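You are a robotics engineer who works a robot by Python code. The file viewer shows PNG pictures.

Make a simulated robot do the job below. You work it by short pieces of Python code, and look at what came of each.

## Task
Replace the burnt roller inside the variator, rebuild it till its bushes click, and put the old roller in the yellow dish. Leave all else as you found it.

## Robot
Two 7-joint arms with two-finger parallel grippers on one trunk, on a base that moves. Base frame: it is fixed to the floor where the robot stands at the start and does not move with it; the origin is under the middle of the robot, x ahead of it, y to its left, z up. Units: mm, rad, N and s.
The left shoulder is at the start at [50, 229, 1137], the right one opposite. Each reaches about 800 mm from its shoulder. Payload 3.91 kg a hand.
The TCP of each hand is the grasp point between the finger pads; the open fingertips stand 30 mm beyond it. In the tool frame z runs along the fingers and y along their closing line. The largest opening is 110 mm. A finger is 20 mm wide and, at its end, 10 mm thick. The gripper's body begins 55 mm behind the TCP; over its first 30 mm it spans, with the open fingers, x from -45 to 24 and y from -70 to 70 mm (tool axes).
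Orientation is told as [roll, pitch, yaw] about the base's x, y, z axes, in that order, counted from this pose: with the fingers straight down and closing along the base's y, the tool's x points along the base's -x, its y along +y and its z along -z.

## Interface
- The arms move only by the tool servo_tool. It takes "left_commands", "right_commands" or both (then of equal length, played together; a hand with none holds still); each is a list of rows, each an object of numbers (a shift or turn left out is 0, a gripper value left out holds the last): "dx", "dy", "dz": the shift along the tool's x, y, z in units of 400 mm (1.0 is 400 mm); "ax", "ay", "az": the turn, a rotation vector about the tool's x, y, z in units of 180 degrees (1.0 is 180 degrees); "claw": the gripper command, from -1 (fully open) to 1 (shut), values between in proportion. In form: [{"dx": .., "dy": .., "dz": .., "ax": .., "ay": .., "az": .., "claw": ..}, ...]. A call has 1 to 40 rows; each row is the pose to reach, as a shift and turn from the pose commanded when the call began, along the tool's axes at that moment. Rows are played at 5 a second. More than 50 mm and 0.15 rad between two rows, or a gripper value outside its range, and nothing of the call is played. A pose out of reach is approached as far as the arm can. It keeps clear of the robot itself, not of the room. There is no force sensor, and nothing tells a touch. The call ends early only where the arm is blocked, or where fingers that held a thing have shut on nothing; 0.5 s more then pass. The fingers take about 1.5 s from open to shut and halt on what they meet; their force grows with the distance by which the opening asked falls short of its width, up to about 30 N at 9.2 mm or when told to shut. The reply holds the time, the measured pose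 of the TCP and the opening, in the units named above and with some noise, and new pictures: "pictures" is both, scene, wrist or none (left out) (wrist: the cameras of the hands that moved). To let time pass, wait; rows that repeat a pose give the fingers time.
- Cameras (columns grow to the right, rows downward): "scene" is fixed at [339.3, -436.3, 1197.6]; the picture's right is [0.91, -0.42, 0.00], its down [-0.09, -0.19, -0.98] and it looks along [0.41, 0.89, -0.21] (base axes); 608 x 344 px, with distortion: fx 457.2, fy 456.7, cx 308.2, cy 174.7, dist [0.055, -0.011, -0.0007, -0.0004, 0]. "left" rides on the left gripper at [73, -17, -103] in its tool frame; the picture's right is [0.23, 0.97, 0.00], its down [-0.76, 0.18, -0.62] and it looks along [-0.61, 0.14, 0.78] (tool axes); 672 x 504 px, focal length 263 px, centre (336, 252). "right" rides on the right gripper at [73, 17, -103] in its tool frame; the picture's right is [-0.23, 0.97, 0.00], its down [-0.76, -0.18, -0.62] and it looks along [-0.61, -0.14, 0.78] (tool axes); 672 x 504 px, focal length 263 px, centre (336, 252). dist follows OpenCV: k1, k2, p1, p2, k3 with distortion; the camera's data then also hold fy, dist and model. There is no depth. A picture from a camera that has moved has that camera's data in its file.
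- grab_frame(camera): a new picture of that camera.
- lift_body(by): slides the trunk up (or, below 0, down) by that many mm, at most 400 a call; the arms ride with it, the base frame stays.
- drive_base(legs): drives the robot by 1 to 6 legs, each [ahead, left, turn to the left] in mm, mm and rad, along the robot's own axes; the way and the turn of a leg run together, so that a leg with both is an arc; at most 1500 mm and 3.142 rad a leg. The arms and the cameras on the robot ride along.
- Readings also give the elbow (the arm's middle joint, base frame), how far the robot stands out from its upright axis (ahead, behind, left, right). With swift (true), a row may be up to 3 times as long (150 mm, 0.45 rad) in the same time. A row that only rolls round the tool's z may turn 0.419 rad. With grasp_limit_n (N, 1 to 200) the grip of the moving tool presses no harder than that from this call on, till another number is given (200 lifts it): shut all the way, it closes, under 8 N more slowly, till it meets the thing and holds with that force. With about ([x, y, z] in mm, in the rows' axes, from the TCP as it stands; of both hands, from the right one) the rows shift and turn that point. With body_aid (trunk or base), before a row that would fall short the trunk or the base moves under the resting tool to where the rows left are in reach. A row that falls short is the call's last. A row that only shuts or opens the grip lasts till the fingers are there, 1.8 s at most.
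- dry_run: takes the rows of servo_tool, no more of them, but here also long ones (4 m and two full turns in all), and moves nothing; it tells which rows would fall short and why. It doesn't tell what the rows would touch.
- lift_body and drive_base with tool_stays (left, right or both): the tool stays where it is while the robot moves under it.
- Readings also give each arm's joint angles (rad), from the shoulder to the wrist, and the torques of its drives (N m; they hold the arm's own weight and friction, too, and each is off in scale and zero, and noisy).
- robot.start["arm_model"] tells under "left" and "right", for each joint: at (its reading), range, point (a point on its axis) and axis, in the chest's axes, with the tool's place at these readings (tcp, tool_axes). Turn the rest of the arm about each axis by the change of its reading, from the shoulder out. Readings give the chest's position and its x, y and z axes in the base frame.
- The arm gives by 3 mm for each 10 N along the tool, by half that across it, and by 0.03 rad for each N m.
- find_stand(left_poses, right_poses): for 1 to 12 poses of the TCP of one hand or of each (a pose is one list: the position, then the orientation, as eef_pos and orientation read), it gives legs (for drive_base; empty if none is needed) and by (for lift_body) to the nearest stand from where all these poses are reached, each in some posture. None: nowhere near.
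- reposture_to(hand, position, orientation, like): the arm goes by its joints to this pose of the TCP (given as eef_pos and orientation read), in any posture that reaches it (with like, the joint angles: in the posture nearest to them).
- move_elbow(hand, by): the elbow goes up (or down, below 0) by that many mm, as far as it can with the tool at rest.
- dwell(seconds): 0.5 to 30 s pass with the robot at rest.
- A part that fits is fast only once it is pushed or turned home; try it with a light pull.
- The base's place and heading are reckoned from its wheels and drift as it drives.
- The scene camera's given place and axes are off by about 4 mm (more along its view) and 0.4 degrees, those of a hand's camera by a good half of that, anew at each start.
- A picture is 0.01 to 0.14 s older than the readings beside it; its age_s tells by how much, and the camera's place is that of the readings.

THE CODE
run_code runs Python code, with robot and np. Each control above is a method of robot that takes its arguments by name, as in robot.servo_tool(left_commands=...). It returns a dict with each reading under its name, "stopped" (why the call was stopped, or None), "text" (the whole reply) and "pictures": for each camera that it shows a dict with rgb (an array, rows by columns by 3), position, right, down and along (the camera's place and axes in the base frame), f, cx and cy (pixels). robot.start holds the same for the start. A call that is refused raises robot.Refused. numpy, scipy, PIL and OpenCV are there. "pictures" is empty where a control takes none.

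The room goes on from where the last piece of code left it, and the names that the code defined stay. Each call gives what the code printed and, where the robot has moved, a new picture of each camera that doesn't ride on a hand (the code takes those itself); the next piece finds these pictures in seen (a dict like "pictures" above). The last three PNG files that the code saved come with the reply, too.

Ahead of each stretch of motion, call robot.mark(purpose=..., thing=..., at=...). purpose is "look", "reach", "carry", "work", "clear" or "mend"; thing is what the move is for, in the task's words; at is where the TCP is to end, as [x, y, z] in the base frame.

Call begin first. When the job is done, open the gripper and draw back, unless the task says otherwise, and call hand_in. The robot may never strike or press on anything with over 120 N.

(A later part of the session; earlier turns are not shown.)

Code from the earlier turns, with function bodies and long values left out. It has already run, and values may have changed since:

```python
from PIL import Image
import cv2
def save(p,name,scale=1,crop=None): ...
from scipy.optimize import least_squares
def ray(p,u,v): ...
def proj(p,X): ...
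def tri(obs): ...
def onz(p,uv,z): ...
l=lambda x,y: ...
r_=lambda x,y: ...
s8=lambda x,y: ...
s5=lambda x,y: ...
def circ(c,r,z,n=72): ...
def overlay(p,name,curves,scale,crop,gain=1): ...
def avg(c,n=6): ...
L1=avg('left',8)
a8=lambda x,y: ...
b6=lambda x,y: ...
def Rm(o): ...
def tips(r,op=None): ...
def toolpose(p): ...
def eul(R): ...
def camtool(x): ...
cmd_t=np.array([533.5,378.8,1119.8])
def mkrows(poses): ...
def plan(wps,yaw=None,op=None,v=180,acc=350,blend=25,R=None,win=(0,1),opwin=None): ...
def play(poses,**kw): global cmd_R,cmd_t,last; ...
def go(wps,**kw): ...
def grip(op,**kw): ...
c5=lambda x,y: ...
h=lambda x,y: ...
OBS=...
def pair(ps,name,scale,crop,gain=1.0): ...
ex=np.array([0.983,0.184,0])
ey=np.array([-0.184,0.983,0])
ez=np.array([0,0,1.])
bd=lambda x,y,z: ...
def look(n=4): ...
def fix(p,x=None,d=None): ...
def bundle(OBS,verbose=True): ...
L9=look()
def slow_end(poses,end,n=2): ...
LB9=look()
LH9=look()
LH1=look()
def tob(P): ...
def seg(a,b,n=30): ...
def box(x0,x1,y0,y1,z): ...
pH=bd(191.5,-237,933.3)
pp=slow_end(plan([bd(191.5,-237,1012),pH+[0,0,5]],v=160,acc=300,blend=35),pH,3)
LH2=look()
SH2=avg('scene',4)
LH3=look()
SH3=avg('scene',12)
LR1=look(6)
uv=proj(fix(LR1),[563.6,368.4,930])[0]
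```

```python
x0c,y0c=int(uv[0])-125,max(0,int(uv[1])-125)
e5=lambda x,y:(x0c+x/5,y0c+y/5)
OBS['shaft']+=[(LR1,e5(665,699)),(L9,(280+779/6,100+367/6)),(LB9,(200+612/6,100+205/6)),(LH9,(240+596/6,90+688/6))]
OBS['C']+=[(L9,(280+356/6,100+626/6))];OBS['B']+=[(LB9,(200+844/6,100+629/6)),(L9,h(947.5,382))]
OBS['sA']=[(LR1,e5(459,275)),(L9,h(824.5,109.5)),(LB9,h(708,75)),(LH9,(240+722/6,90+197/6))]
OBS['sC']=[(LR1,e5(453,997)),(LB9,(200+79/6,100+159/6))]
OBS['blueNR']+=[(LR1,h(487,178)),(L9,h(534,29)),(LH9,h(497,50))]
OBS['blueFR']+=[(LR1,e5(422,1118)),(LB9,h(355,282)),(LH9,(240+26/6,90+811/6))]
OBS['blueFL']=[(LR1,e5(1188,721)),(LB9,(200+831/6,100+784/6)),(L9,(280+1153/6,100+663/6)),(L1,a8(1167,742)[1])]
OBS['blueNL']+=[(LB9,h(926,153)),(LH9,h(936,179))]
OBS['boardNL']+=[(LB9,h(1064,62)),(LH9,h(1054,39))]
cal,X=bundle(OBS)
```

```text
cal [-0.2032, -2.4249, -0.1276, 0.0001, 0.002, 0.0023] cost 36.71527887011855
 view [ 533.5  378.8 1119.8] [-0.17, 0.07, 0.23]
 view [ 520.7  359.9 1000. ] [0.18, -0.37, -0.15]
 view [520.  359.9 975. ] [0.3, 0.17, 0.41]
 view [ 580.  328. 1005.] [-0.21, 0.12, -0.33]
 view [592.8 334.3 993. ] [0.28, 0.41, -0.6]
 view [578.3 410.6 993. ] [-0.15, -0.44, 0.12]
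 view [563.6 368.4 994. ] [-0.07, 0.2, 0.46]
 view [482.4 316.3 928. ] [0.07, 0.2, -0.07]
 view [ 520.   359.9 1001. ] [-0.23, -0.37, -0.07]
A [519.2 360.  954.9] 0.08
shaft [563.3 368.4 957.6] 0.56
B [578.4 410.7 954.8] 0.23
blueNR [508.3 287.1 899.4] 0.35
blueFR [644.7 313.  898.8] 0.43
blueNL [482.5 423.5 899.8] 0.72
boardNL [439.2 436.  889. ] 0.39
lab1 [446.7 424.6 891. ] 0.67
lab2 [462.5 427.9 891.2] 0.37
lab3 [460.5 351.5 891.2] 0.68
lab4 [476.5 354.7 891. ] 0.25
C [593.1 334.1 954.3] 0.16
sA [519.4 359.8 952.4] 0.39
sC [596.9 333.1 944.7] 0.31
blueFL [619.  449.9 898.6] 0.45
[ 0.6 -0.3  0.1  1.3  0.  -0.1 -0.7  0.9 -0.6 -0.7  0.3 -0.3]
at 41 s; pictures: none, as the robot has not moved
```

```python
V=np.r_[X['shaft'][:2],0]
angs=[np.arctan2(*(X[k]-V)[[1,0]]) for k in ('sA','B','sC')];print(np.degrees(angs),[np.linalg.norm((X[k]-V)[:2]) for k in ('sA','B','sC')])
phi=np.radians(280.7)
def ch(k,r,t,z):
    a=phi+k*np.pi/3;r,t,z=np.broadcast_arrays(r,t,z)
    return np.stack([V[0]+r*np.cos(a)-t*np.sin(a),V[1]+r*np.sin(a)+t*np.cos(a),z*1.0],-1)
def toch(P,k=0):
    a=phi+k*np.pi/3;d=np.array(P)-V;return np.array([d[0]*np.cos(a)+d[1]*np.sin(a),-d[0]*np.sin(a)+d[1]*np.cos(a),d[2]])
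def rol(k,rc,zc,R,Lr,n=40):
    a=np.linspace(0,2*np.pi,n)
    return np.vstack([ch(k,rc+R*np.cos(a),s*Lr/2,zc+R*np.sin(a)) for s in (-1,1)])
F=fix(LR1)
for z in (922,926,930):
    print(z,[toch(onz(F,e5(*q),z)) for q in [(459,660),(522,775),(240,800),(303,906)]],[toch(onz(F,e5(*q),z),-2) for q in [(563,468),(720,463),(580,76),(757,63)]])
overlay(F,'a.png',[np.vstack([rol(k,30,928,10,16) for k in range(6)]),circ(V,54,933,120),circ(V,58,933,120),circ(V,12,926)],5,(x0c,y0c,x0c+250,y0c+225),1.2)
```

```text
[-169.    70.4  -46.4] [np.float64(44.78623920113124), np.float64(44.86810969119704), np.float64(48.67655644499563)]
922 [array([ 20.1,  -5.9, 922. ]), array([ 20.3,  12.5, 922. ]), array([ 56.2,  -6. , 922. ]), array([ 57.7,  12.4, 922. ])] [array([ 17.2,   7.6, 922. ]), array([ 17. , -11.8, 922. ]), array([ 54. ,   7.8, 922. ]), array([ 54.3, -10.9, 922. ])]
926 [array([ 19.8,  -7. , 926. ]), array([ 20.,  11., 926.]), array([ 55.1,  -7.1, 926. ]), array([ 56.5,  10.9, 926. ])] [array([ 17.9,   8.2, 926. ]), array([ 17.6, -10.8, 926. ]), array([ 53.8,   8.4, 926. ]), array([ 54.1, -10. , 926. ])]
930 [array([ 19.5,  -8. , 930. ]), array([ 19.6,   9.5, 930. ]), array([ 54. ,  -8.2, 930. ]), array([ 55.4,   9.4, 930. ])] [array([ 18.5,   8.7, 930. ]), array([ 18.2,  -9.9, 930. ]), array([ 53.7,   8.9, 930. ]), array([ 54.,  -9., 930.])]
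at 41 s; pictures: a.png
```

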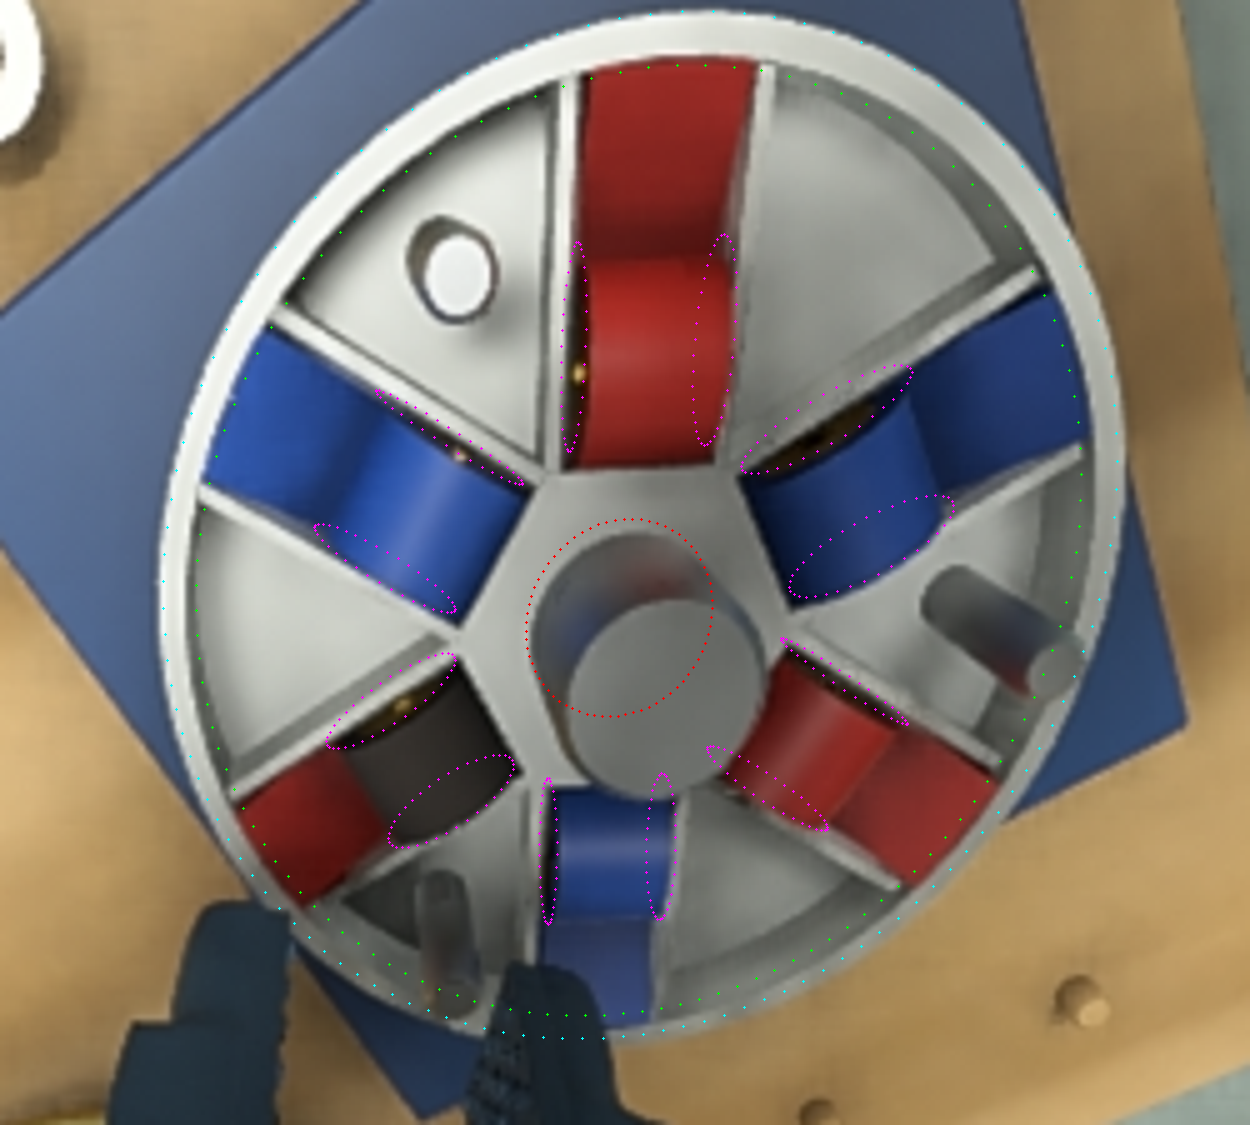

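```python
from scipy.ndimage import map_coordinates
def ortho(p,o,u,v,ur,vr,s,gain=1,grid=5):
    us=np.arange(ur[0],ur[1],1/s);vs=np.arange(vr[0],vr[1],1/s)
    U,W=np.meshgrid(us,vs);P=np.array(o)+U.reshape(-1,1)*np.array(u)+W.reshape(-1,1)*np.array(v)
    q=proj(p,P)-0.5
    im=np.stack([map_coordinates(np.asarray(p['rgb'],float)[...,k],[q[:,1],q[:,0]],order=3) for k in range(3)],1).reshape(U.shape+(3,))
    im=np.clip(im*gain,0,255).astype(np.uint8).copy()
    if grid:
        for a in np.arange(np.ceil(ur[0]/grid)*grid,ur[1],grid):
            for b in np.arange(np.ceil(vr[0]/grid)*grid,vr[1],grid):
                cv2.drawMarker(im,(int(round((a-ur[0])*s)),int(round((b-vr[0])*s))),(0,255,0),cv2.MARKER_CROSS,5)
            cv2.putText(im,'%g'%a,(int((a-ur[0])*s)-8,12),0,0.4,(255,255,0))
        for b in np.arange(np.ceil(vr[0]/grid)*grid,vr[1],grid): cv2.putText(im,'%g'%b,(0,int((b-vr[0])*s)+4),0,0.4,(255,255,0))
    return im
ct=camtool(cal);ct['rgb']=LR1['rgb']
Image.fromarray(ortho(ct,[10,0,0],[0,1,0],[0,0,1],(-35,35),(-20,38),16,2.0)).save('a.png')
er=np.array([np.cos(phi),np.sin(phi),0]);et=np.array([-np.sin(phi),np.cos(phi),0])
Image.fromarray(ortho(F,V+931.5*ez,et,er,(-62,62),(-62,62),10,1.3)).save('b.png')
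ims=[ortho(fix(p),bd(0,0,901),ey,ex,(-355,-305),(25,70),12,1.2) for p in (LR1,L1)]
Image.fromarray(np.hstack(ims)).save('c.png')
```

```text
at 41 s; pictures: a.png, b.png, c.png
```

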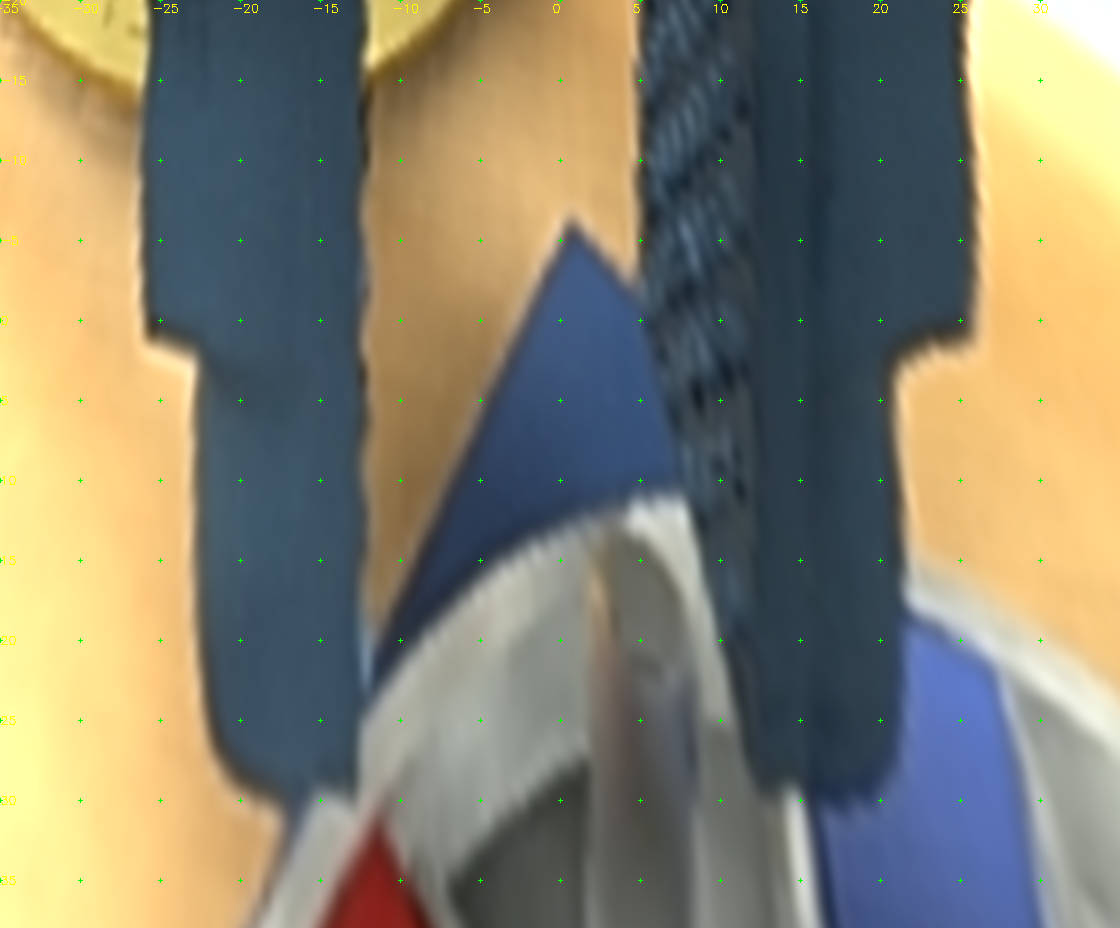

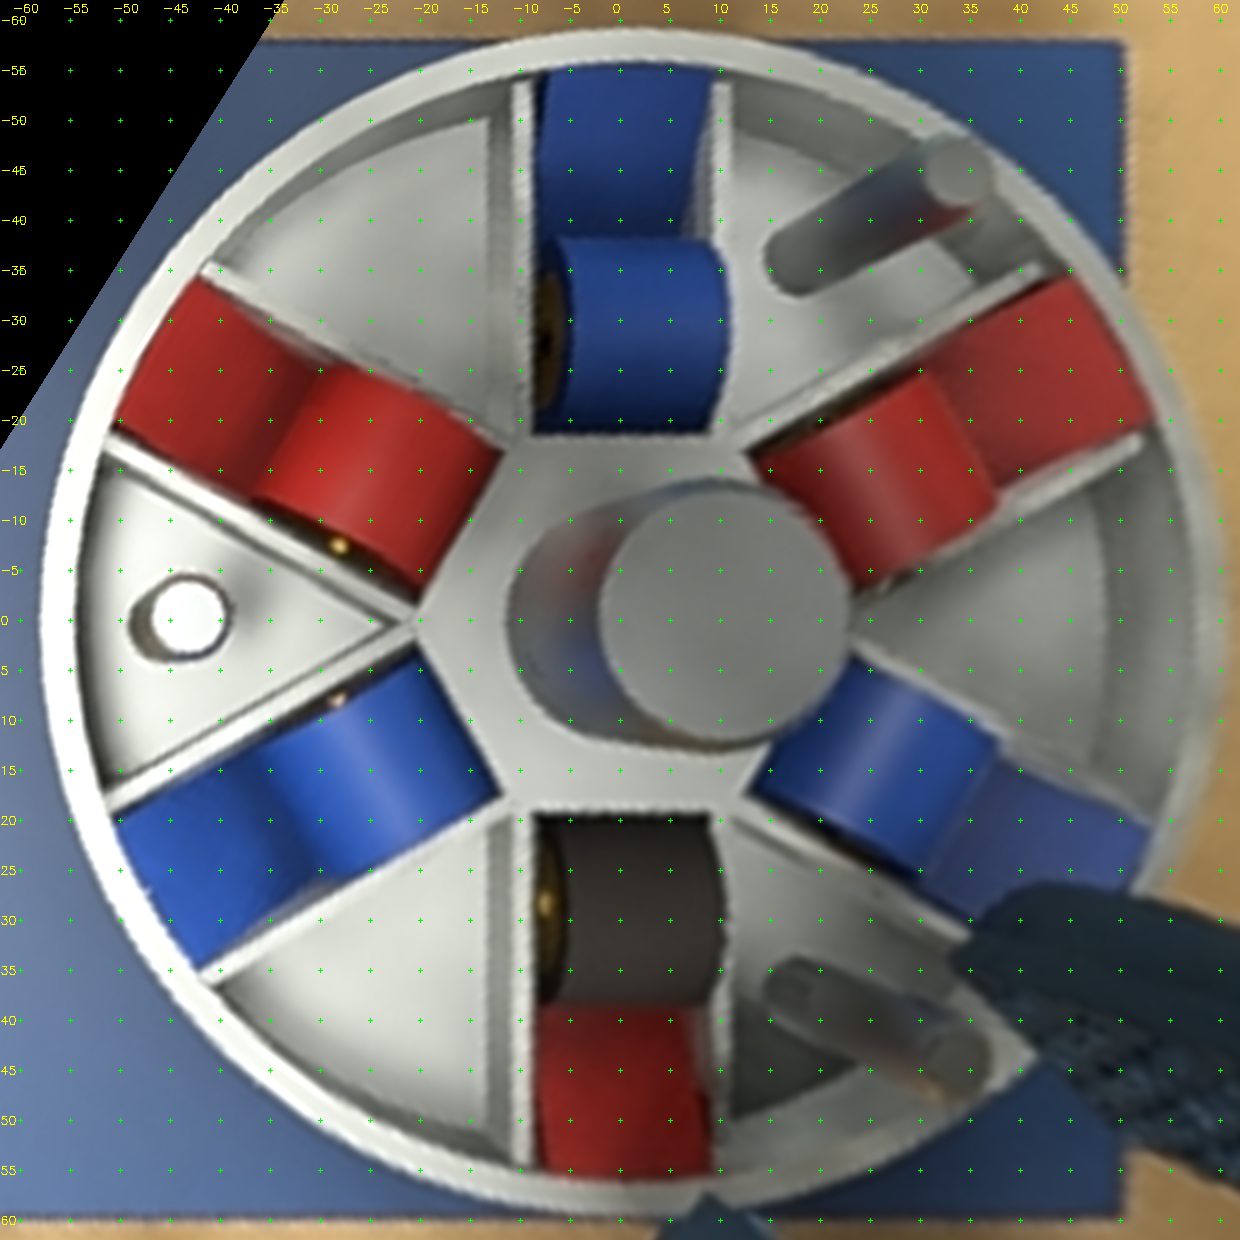

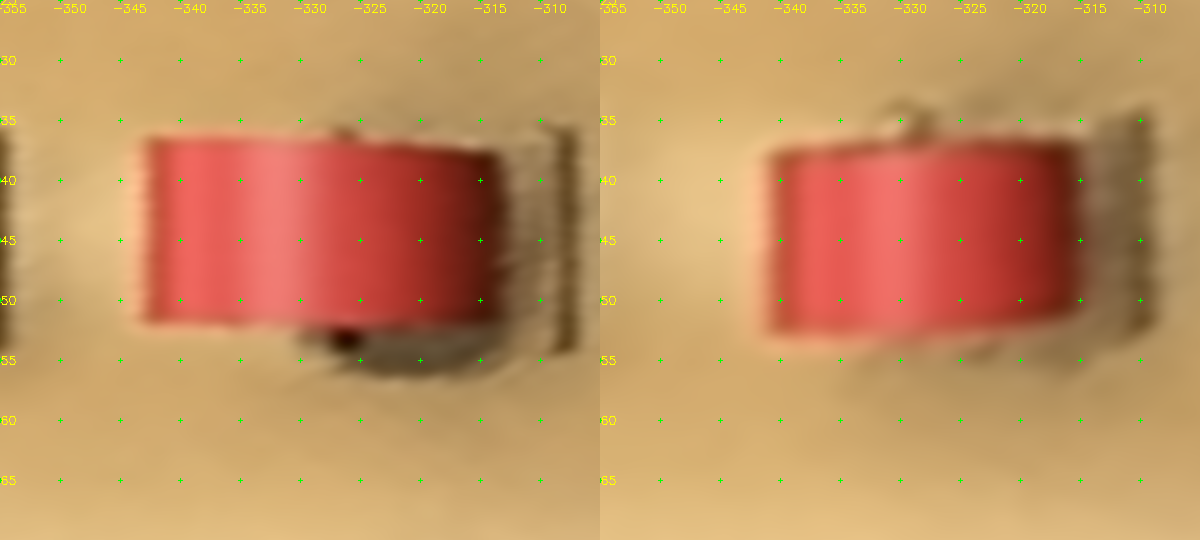

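```python
yR=phi-2*np.pi
go([ch(0,32,-1.1,989)],yaw=yR,op=19.5,v=60,acc=100)
LR2=look(6);SR2=avg('scene',6)
save(LR2,'a.png',2)
F2=fix(LR2)
Image.fromarray(ortho(F2,V+932*ez,et,er,(-62,62),(-62,62),10,1.5)).save('b.png')
pair([LR2],'c.png',5,(220,50,480,280),1.3)
```

```text
stopped None | cmd [568.2 336.8 989. ] cam-tcp [567.8 336.3 988.9] [0.0005, -0.0007, -1.3819] read [568.1, 335.4, 989.1] op 19.4 
   q [-0.3, 1.791, 0.286, 1.894, 1.763, -1.485, -0.546] tau [7.67, 8.05, 4.99, -0.86, 0.05, -0.11, 0.08] chest z 1135.9
at 43 s; pictures: scene, a.png, b.png, c.png
```

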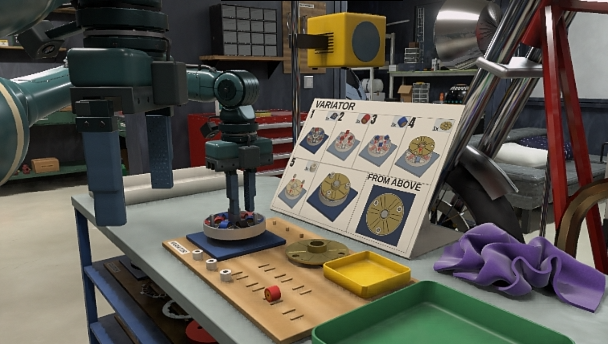

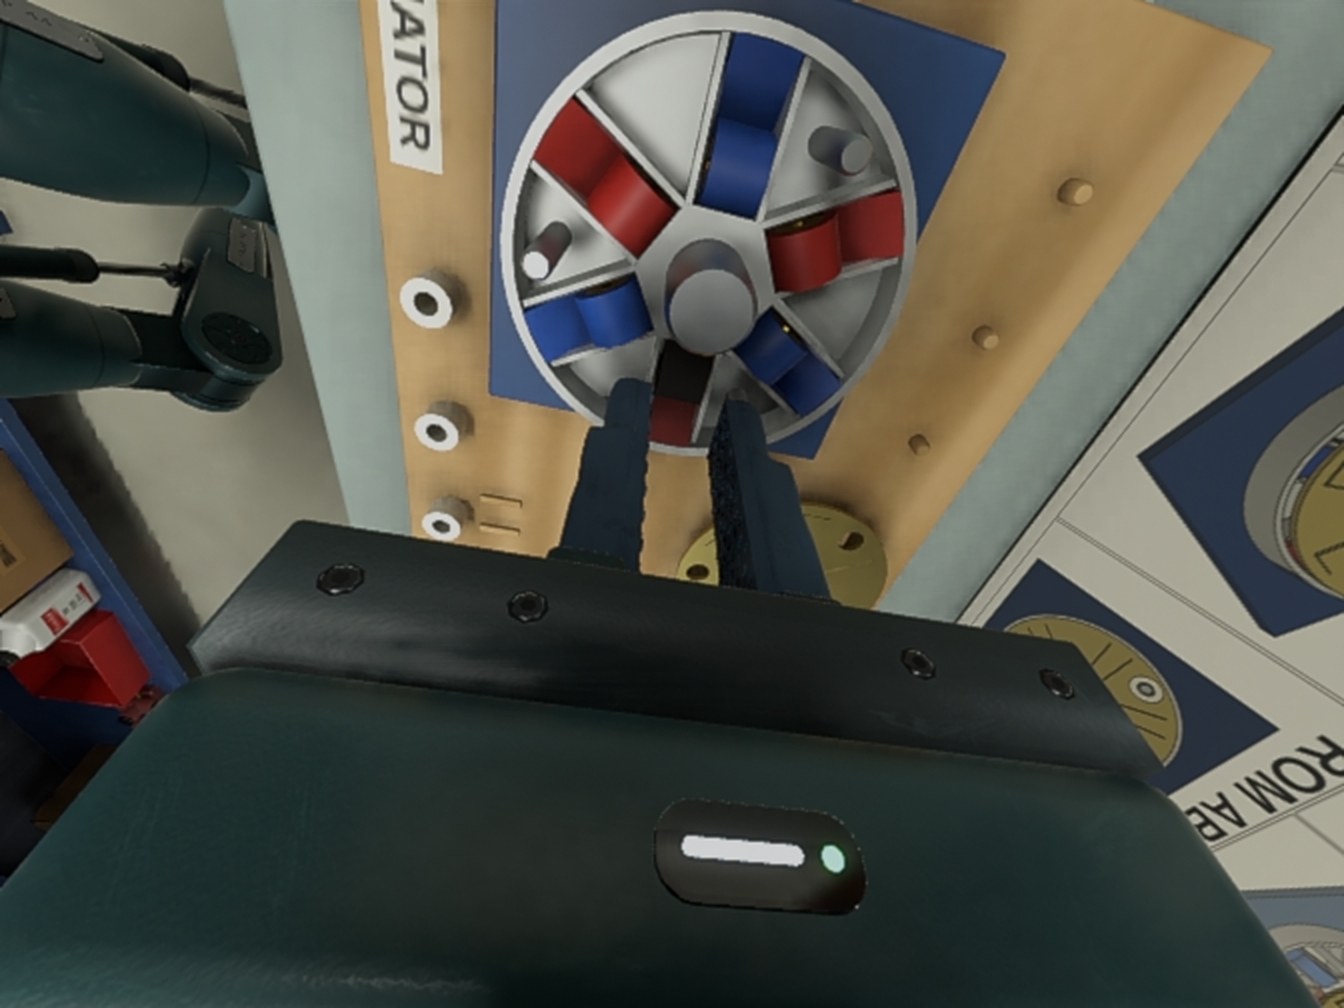

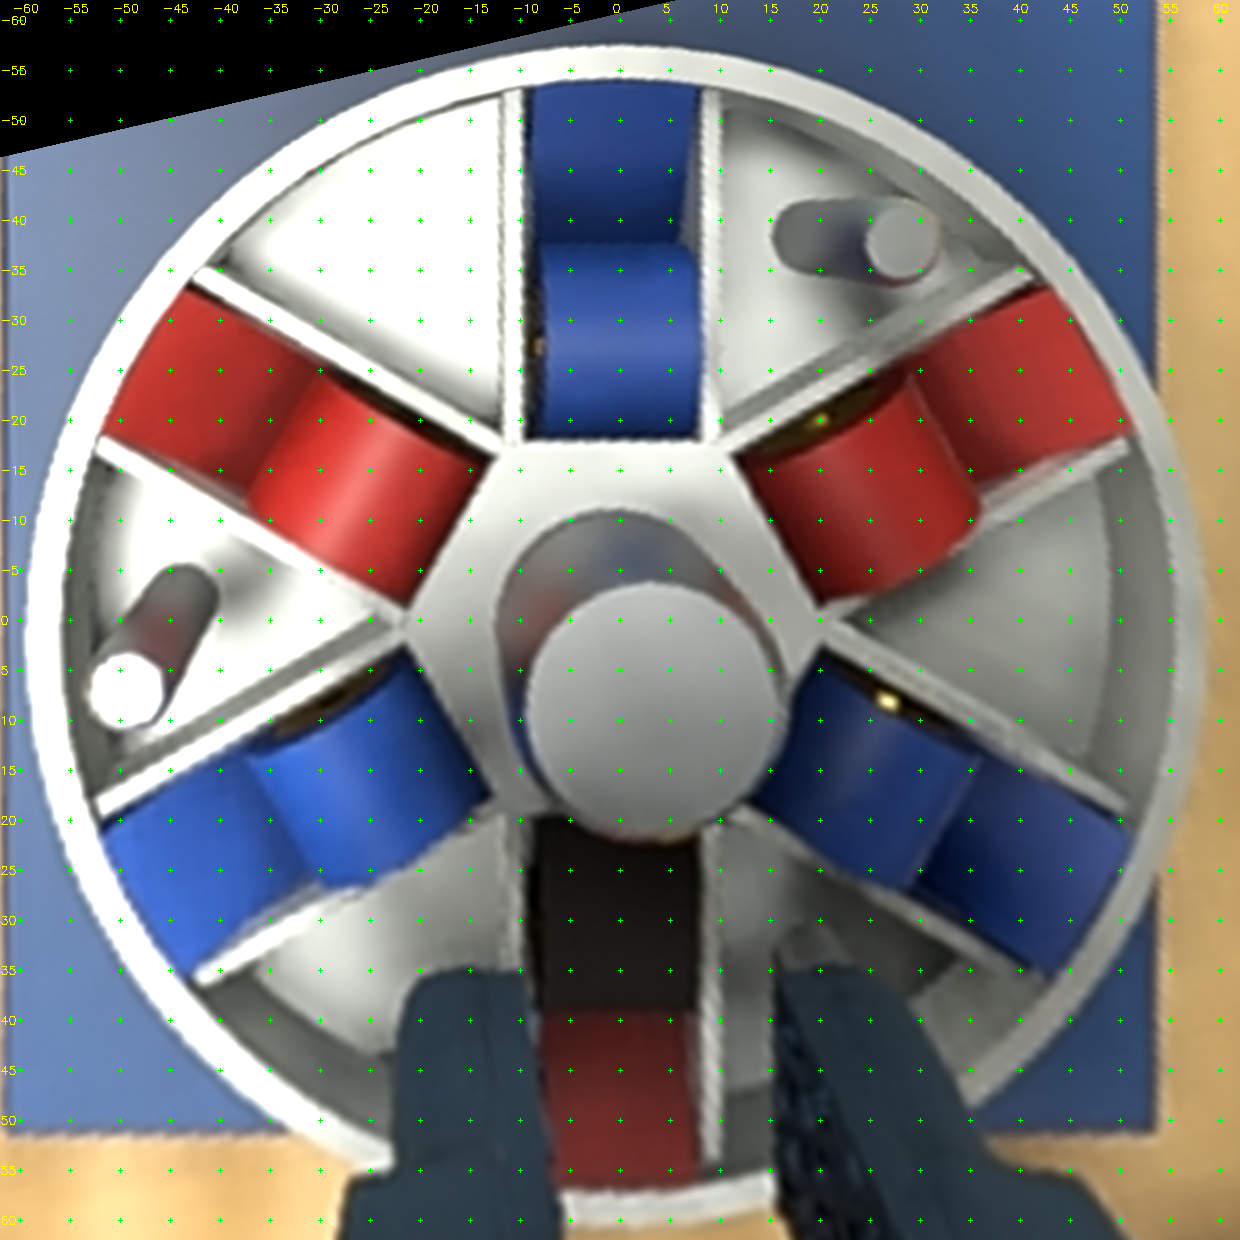

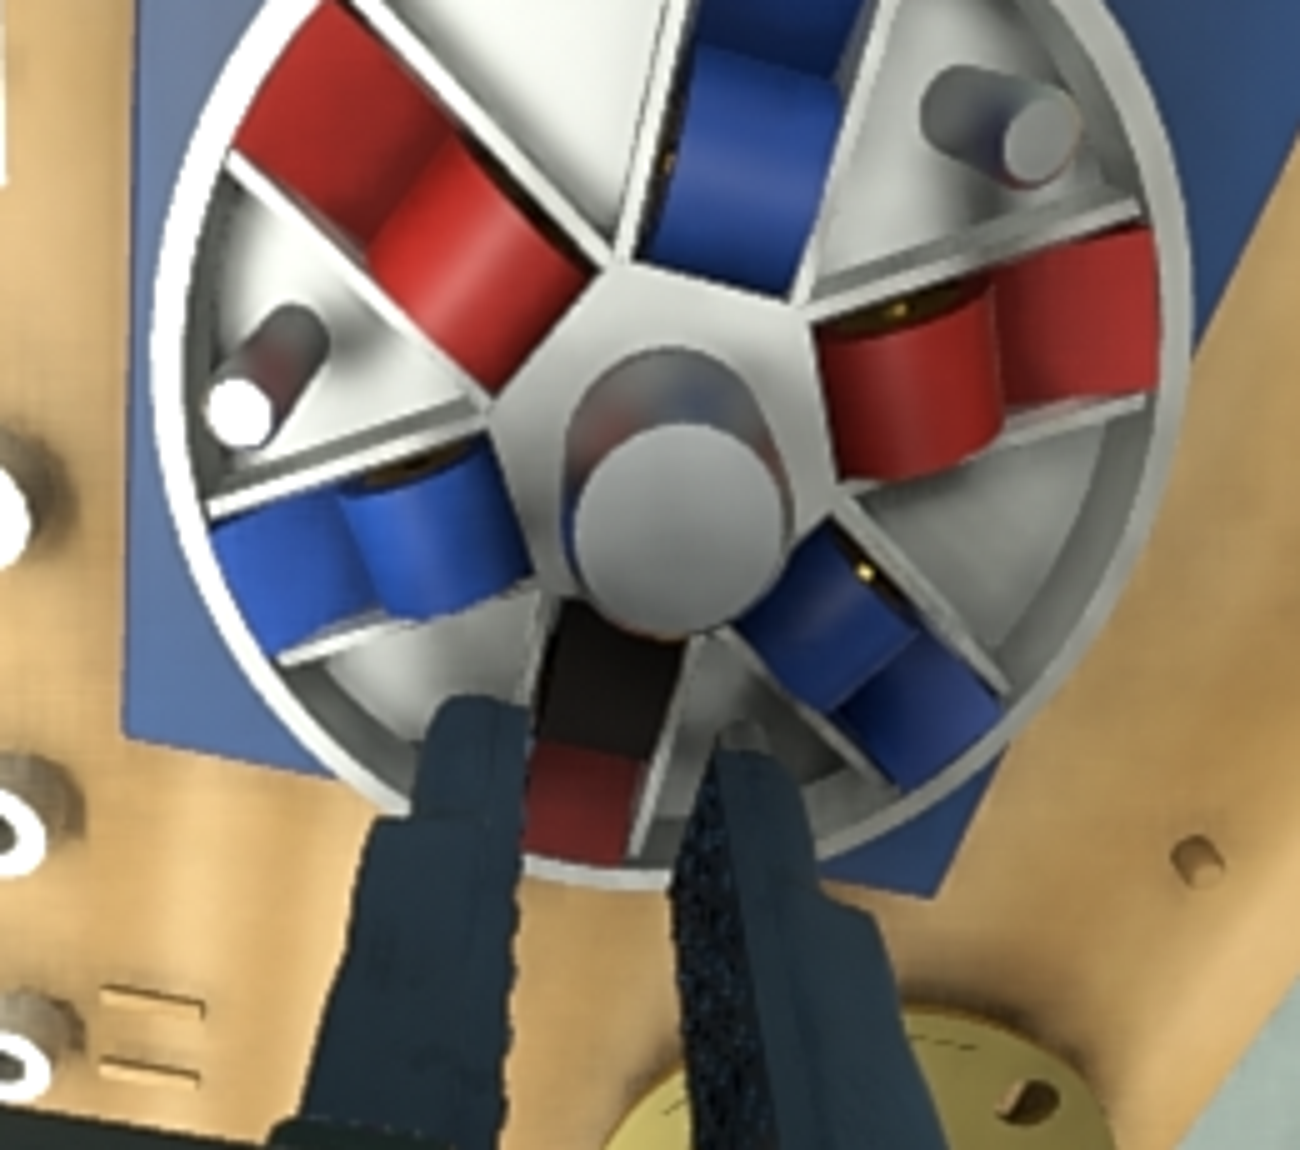

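```python
o1=lambda x,y:tuple(proj(F,V+931.5*ez+(x/10-62)*et+(y/10-62)*er)[0])
o2=lambda x,y:tuple(proj(F2,V+932*ez+(x/10-62)*et+(y/10-62)*er)[0])
g5=lambda x,y:(220+x/5,50+y/5)
pts={'h1':((531,435),(522,439)),'h2':((748,453),(730,455)),'h3':((505,452),(498,454)),'h4':((414,646),(407,647)),'h5':((414,604),(406,604)),'h6':((712,437),(701,440)),'h7':((504,797),(496,800)),'h8':((531,813),(522,814)),
     'w1':((207,268),(198,273)),'w2':((106,442),(99,446)),'w3':((109,805),(98,805)),'w4':((207,977),(197,979)),'w5':((1143,441),(1127,446)),'w6':((720,1160),(711,1160)),'w7':((523,82),(513,90)),'w8':((722,82),(711,90))}
for k,(a,b) in pts.items(): OBS[k]=[(LR1,o1(*a)),(LR2,o2(*b))]
OBS.pop('sC')
OBS['shaft'].append((LR2,g5(680,529)));OBS['sA'].append((LR2,g5(239,413)))
OBS['sB']=[(LR1,o1(956,175)),(LR2,g5(1038,139))]
OBS['blueNR'].append((LR2,g5(120,738)));OBS['blueFR'].append((LR2,g5(936,899)));OBS['blueFL'].append((LR2,h(1006,54)))
OBS['lab3'].append((LR2,h(391,162)));OBS['lab4'].append((LR2,h(443,174)))
cal,X=bundle(OBS,False)
V=np.r_[X['shaft'][:2],0]
for k in list(pts)+['sA','sB','C','B','A','shaft']: print(k,np.round(toch(X[k]),2).tolist())
print('hand',np.round(toch(fix(LR2)['t']),2).tolist(),'cmd',np.round(toch(cmd_t),2).tolist(),eul(fix(LR2)['R']),yR)
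ct=camtool(cal);ct['rgb']=LR2['rgb']
for uv_ in [(285+338/6,140+467/6),(285+337/6,140+479/6),(285+335/6,140+482/6)]: print(np.round(onz(ct,uv_,20.3),2).tolist())
print(np.round(onz(ct,(220+362/3,80+417/3),21.5),2).tolist())
Image.fromarray(ortho(ct,[10,0,0],[0,1,0],[0,0,1],(-30,30),(-5,38),20,2.0)).save('a.png')
```

```text
cal [-0.0597, -1.9562, -0.5804, 0.003, 0.0029, 0.0029] cost 49.30166814534599
 view [ 533.5  378.8 1119.8] [0.06, 0.13, 0.06]
 view [ 520.7  359.9 1000. ] [0.17, -0.33, -0.21]
 view [520.  359.9 975. ] [0.29, 0.14, 0.35]
 view [ 580.  328. 1005.] [-0.45, -0.09, -0.22]
 view [592.8 334.3 993. ] [0.12, 0.29, -0.48]
 view [578.3 410.6 993. ] [-0.3, -0.35, -0.05]
 view [563.6 368.4 994. ] [-0.15, 0.18, 0.42]
 view [568.2 336.8 989. ] [0.41, 0.28, 0.26]
 view [482.4 316.3 928. ] [0.06, 0.08, 0.01]
 view [ 520.   359.9 1001. ] [-0.22, -0.34, -0.14]
h1 [-18.46, -9.02, 931.68]
h2 [-16.74, 12.11, 932.17]
h3 [-16.84, -11.41, 930.91]
h4 [2.65, -20.61, 931.0]
h5 [-1.62, -20.64, 930.86]
h6 [-18.29, 9.07, 931.52]
h7 [17.81, -11.7, 931.7]
h8 [19.4, -8.99, 931.38]
w1 [-35.16, -41.52, 932.02]
w2 [-17.78, -51.58, 931.8]
w3 [18.42, -51.45, 931.98]
w4 [35.66, -41.6, 932.25]
w5 [-17.77, 51.6, 932.32]
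w6 [54.26, 10.01, 931.28]
w7 [-53.53, -9.97, 932.38]
w8 [-53.52, 9.88, 932.35]
sA [0.29, -44.93, 953.3]
sB [-38.67, 22.77, 952.48]
C [39.22, 22.78, 954.71]
B [-38.66, 22.47, 955.19]
A [0.11, -44.94, 955.25]
shaft [0.0, 0.0, 957.8]
hand [31.84, -0.35, 989.26] cmd [32.04, -0.81, 989.0] [0.0004, -0.0002, -1.382] -1.3840460968315034
[1.26, 0.22, 20.3]
[0.01, 0.43, 20.3]
[-0.34, 0.32, 20.3]
[-0.24, 0.22, 21.5]
at 43 s; pictures: a.png
```

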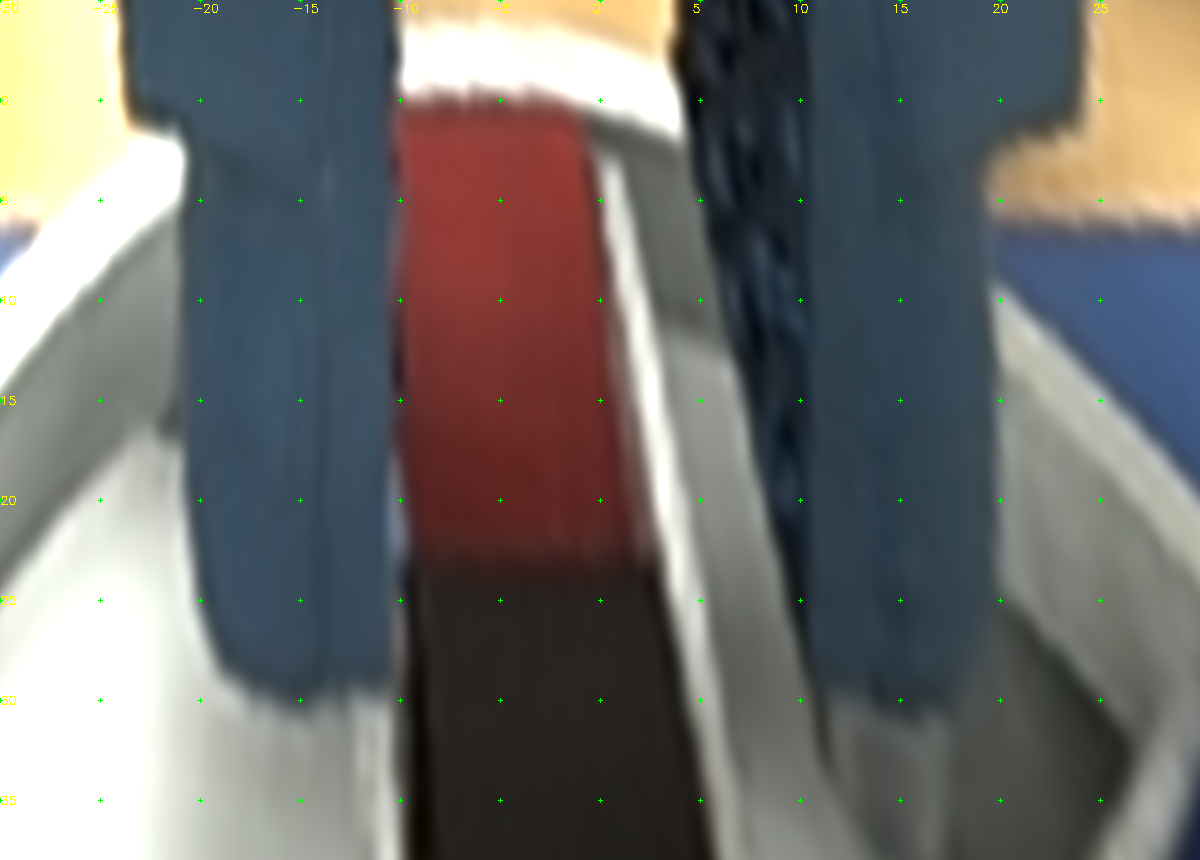

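```python
go([ch(0,32,-1.85,986),ch(0,32,-1.85,972)],v=20,acc=50,blend=1.5)
LR3=look(4)
def vview(p,z=931.8,gain=1.8): return ortho(fix(p),V+z*ez,et,er,(-32,32),(-25,50),11,gain)
LR2b=dict(LR2);LR2b.pop('d')
Image.fromarray(np.hstack([vview(LR2b),vview(LR3)])).save('a.png')
pair([SR2,avg('scene',6)],'b.png',9,(195,180,275,250),1.5)
```

```text
stopped None | cmd [567.2 336.6 972. ] cam-tcp [566.3 337.9 970.3] [-0.0012, 0.0007, -1.3813] read [566.1, 335.3, 970.7] op 19.4 
   q [-0.326, 1.775, 0.267, 1.908, 1.733, -1.447, -0.538] tau [7.47, 7.92, 4.98, -1.15, -0.02, -0.04, 0.01] chest z 1135.8
at 45 s; pictures: scene, a.png, b.png
```

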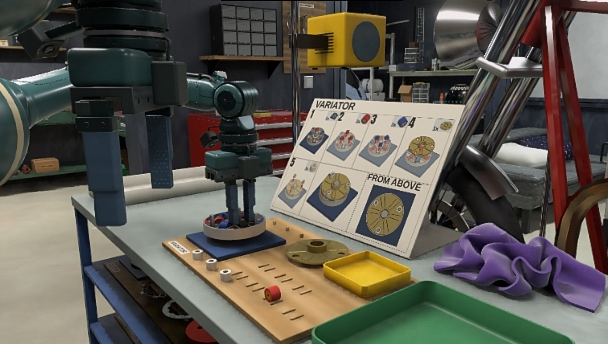

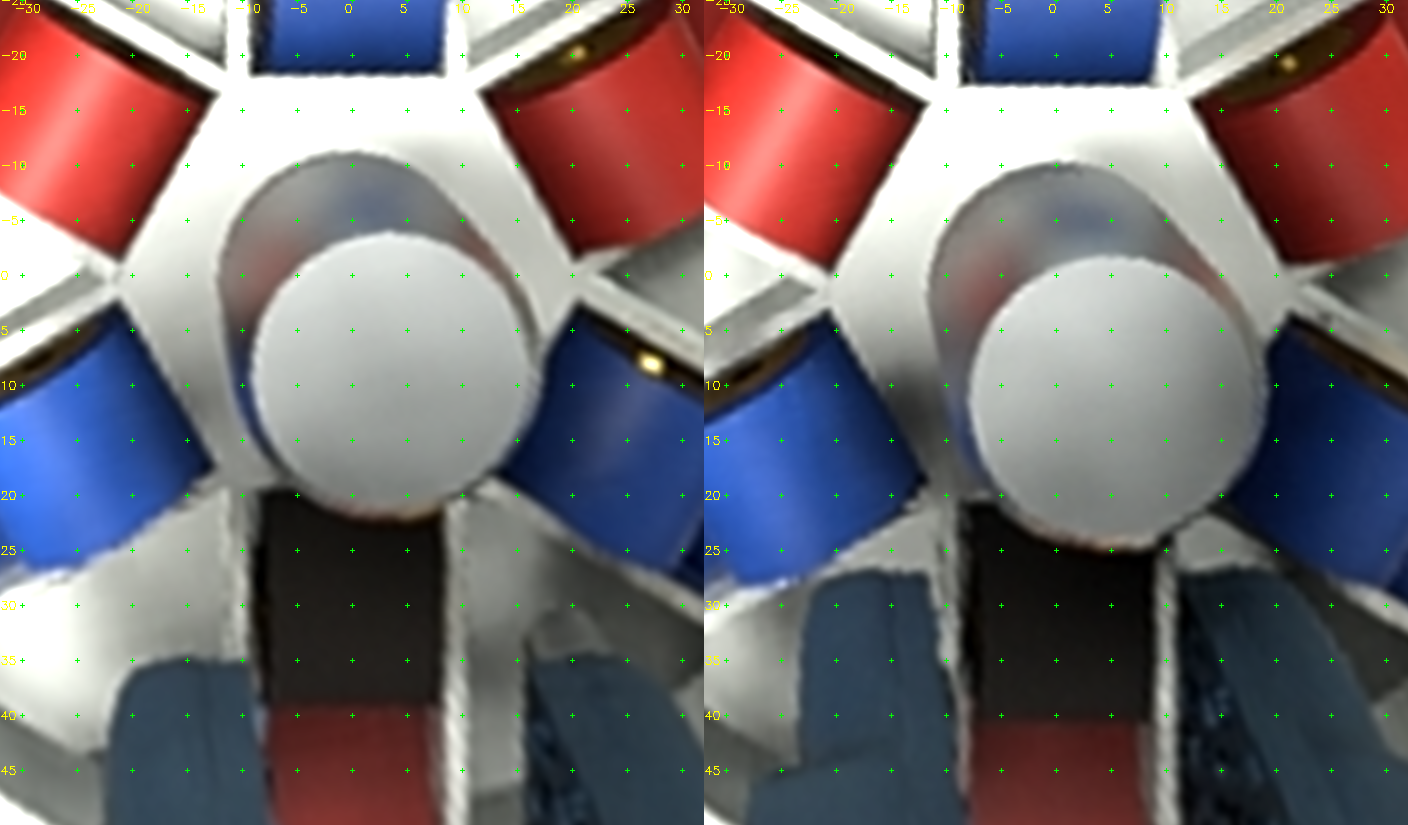

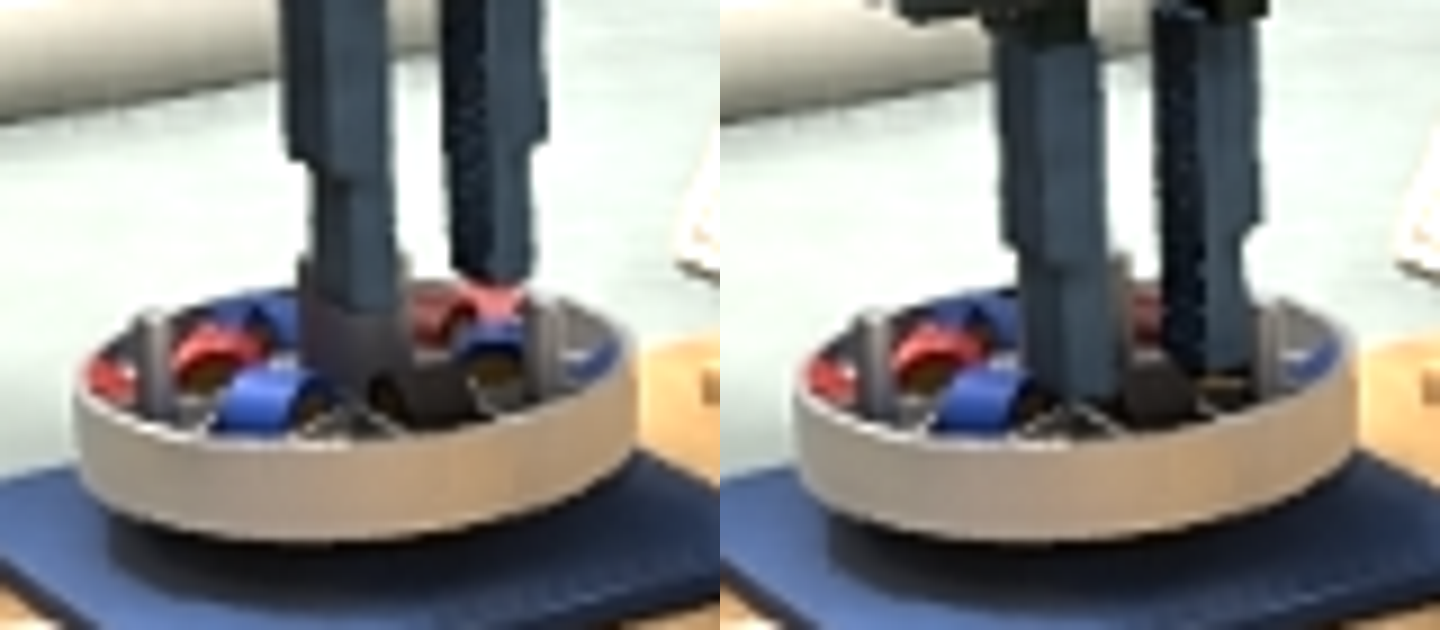

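```python
from scipy.ndimage import gaussian_filter
from scipy.optimize import minimize
def wallpts():
    P=[]
    for k in range(6):
        rr_,tt=np.meshgrid(np.arange(17,21.1,0.4),np.arange(-7,7.1,0.7));
        if k!=0: P.append(ch(k,rr_.ravel(),tt.ravel(),931.8))
        for sg in (-1,1):
            rr_,tt=np.meshgrid(np.arange(41,53,0.7),sg*np.arange(7.5,10.3,0.4))
            if k in (2,3,4): P.append(ch(k,rr_.ravel(),tt.ravel(),931.8))
    return P
def samp(im,p,P):
    q=proj(p,P)-0.5;return map_coordinates(im,[q[:,1],q[:,0]],order=1,mode='nearest')
def align(p,ref,patches,chan=lambda a:a.min(2)):
    ir=gaussian_filter(chan(ref['rgb']),0.7);ip=gaussian_filter(chan(p['rgb']),0.7);fr=fix(ref);f0=fix(p,d=np.zeros(6))
    ok=lambda f,P:(lambda q:(q>3).all() and (q[:,0]<668).all())(proj(f,P))
    patches=[P for P in patches if ok(fr,P) and ok(f0,P)]
    nz=lambda a:(a-a.mean())/(a.std()+2)
    T=[nz(samp(ir,fr,P)) for P in patches]
    def res(d):
        f=dict(f0);f['position']=f0['position']+d
        return np.concatenate([nz(samp(ip,f,P))-t for P,t in zip(patches,T)])
    s=least_squares(res,np.zeros(3)+0.01,diff_step=None,loss='soft_l1',f_scale=0.3)
    return s.x,np.sqrt(np.mean(s.fun**2)),len(patches)
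d,e,n=align(LR3,LR2,wallpts());print(np.round(d,2).tolist(),e,n,np.round(toch(cmd_t+d),2).tolist())
```

```text
[-0.28, 1.02, -0.25] 0.23751807096705427 11 [30.95, -1.94, 971.75]
at 45 s; pictures: none, as the robot has not moved
```

```python
gR=ch(0,32.9,-1.35,963.2)
go([ch(0,32.9,-1.35,970.7),gR],v=10,acc=40,blend=0.5)
LR4=look(4)
d,e,n=align(LR4,LR2,wallpts());print(np.round(d,2).tolist(),e,n,np.round(toch(cmd_t+d),2).tolist())
pair([LR3,LR4],'a.png',6,(280,130,400,260),2.0)
```

```text
stopped None | cmd [567.8 335.8 963.2] cam-tcp [567.9 334.5 964. ] [-0.0004, -0.0035, -1.3824] read [566.9, 334.1, 964.8] op 19.1 
   q [-0.353, 1.784, 0.267, 1.906, 1.731, -1.417, -0.538] tau [6.61, 7.88, 4.56, -1.21, -0.36, 0.23, 0.11] chest z 1135.9
[-0.46, 0.45, 1.76] 0.26014039168968717 11 [32.37, -1.71, 964.96]
at 46 s; pictures: scene, a.png
```

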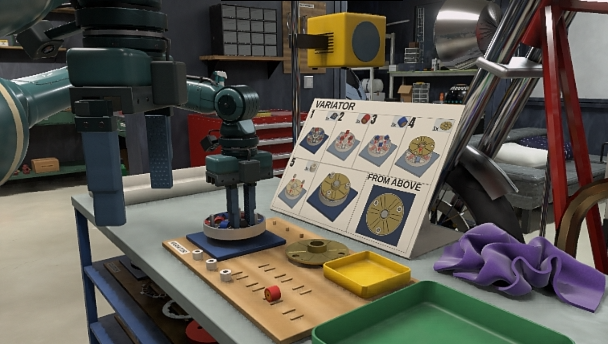

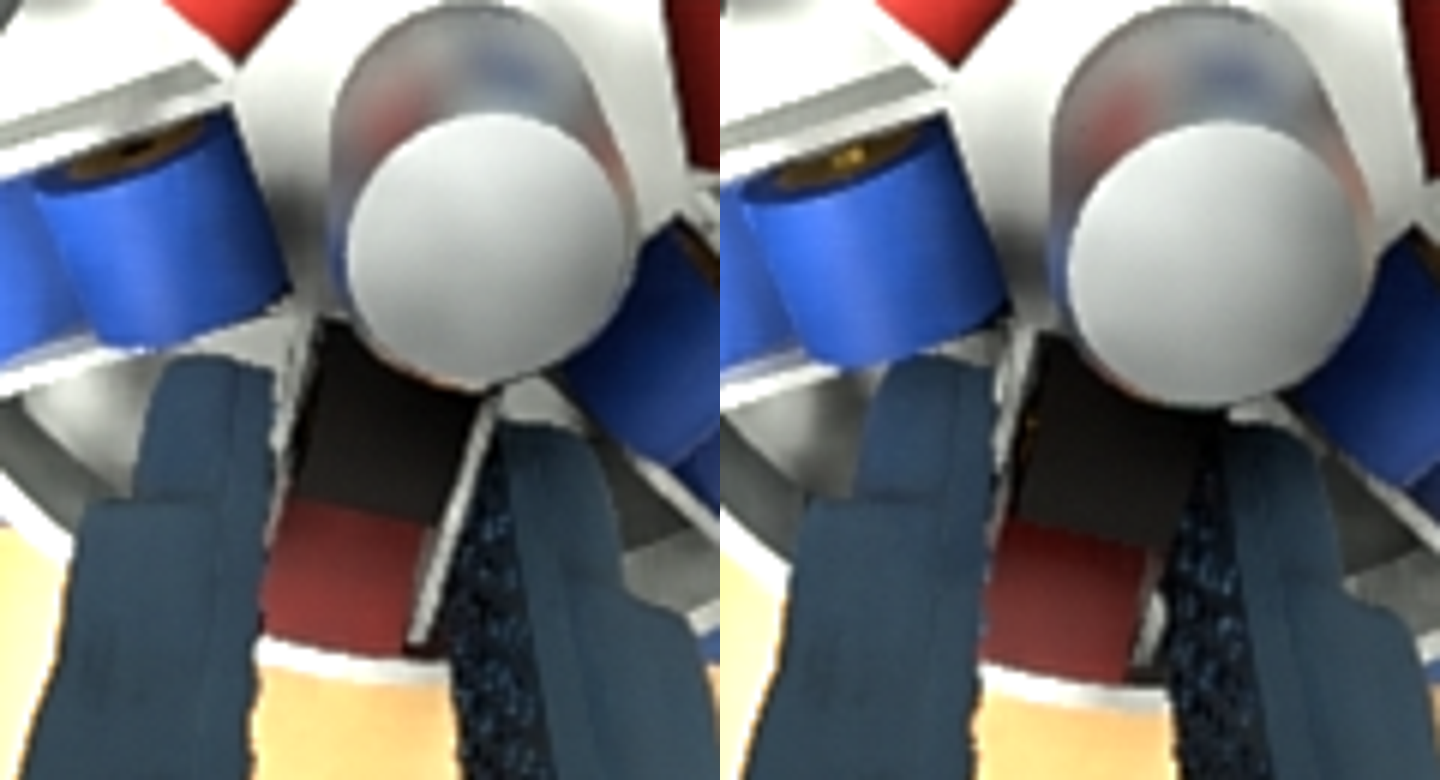

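```python
grip(0,grasp_limit_n=15)
LR5=look(4);SR5=avg('scene',6)
d,e,n=align(LR5,LR2,wallpts());print(np.round(d,2).tolist(),e,n,np.round(toch(cmd_t+d),2).tolist())
pair([LR4,LR5],'a.png',6,(280,130,400,260),2.0);pair([SR5],'b.png',12,(195,180,275,250),1.5)
```

```text
stopped None | cmd [567.8 335.8 963.2] cam-tcp [568.2 336.7 963.6] [0.0052, -0.0014, -1.3823] read [568.6, 335.0, 963.4] op 14.1 
   q [-0.351, 1.782, 0.265, 1.906, 1.726, -1.417, -0.538] tau [5.97, 8.29, 4.02, -0.75, 0.14, 0.04, -0.01] chest z 1135.9
[0.24, 1.03, 1.1] 0.2755090594099071 11 [31.93, -0.92, 964.3]
at 47 s; pictures: scene, a.png, b.png
```

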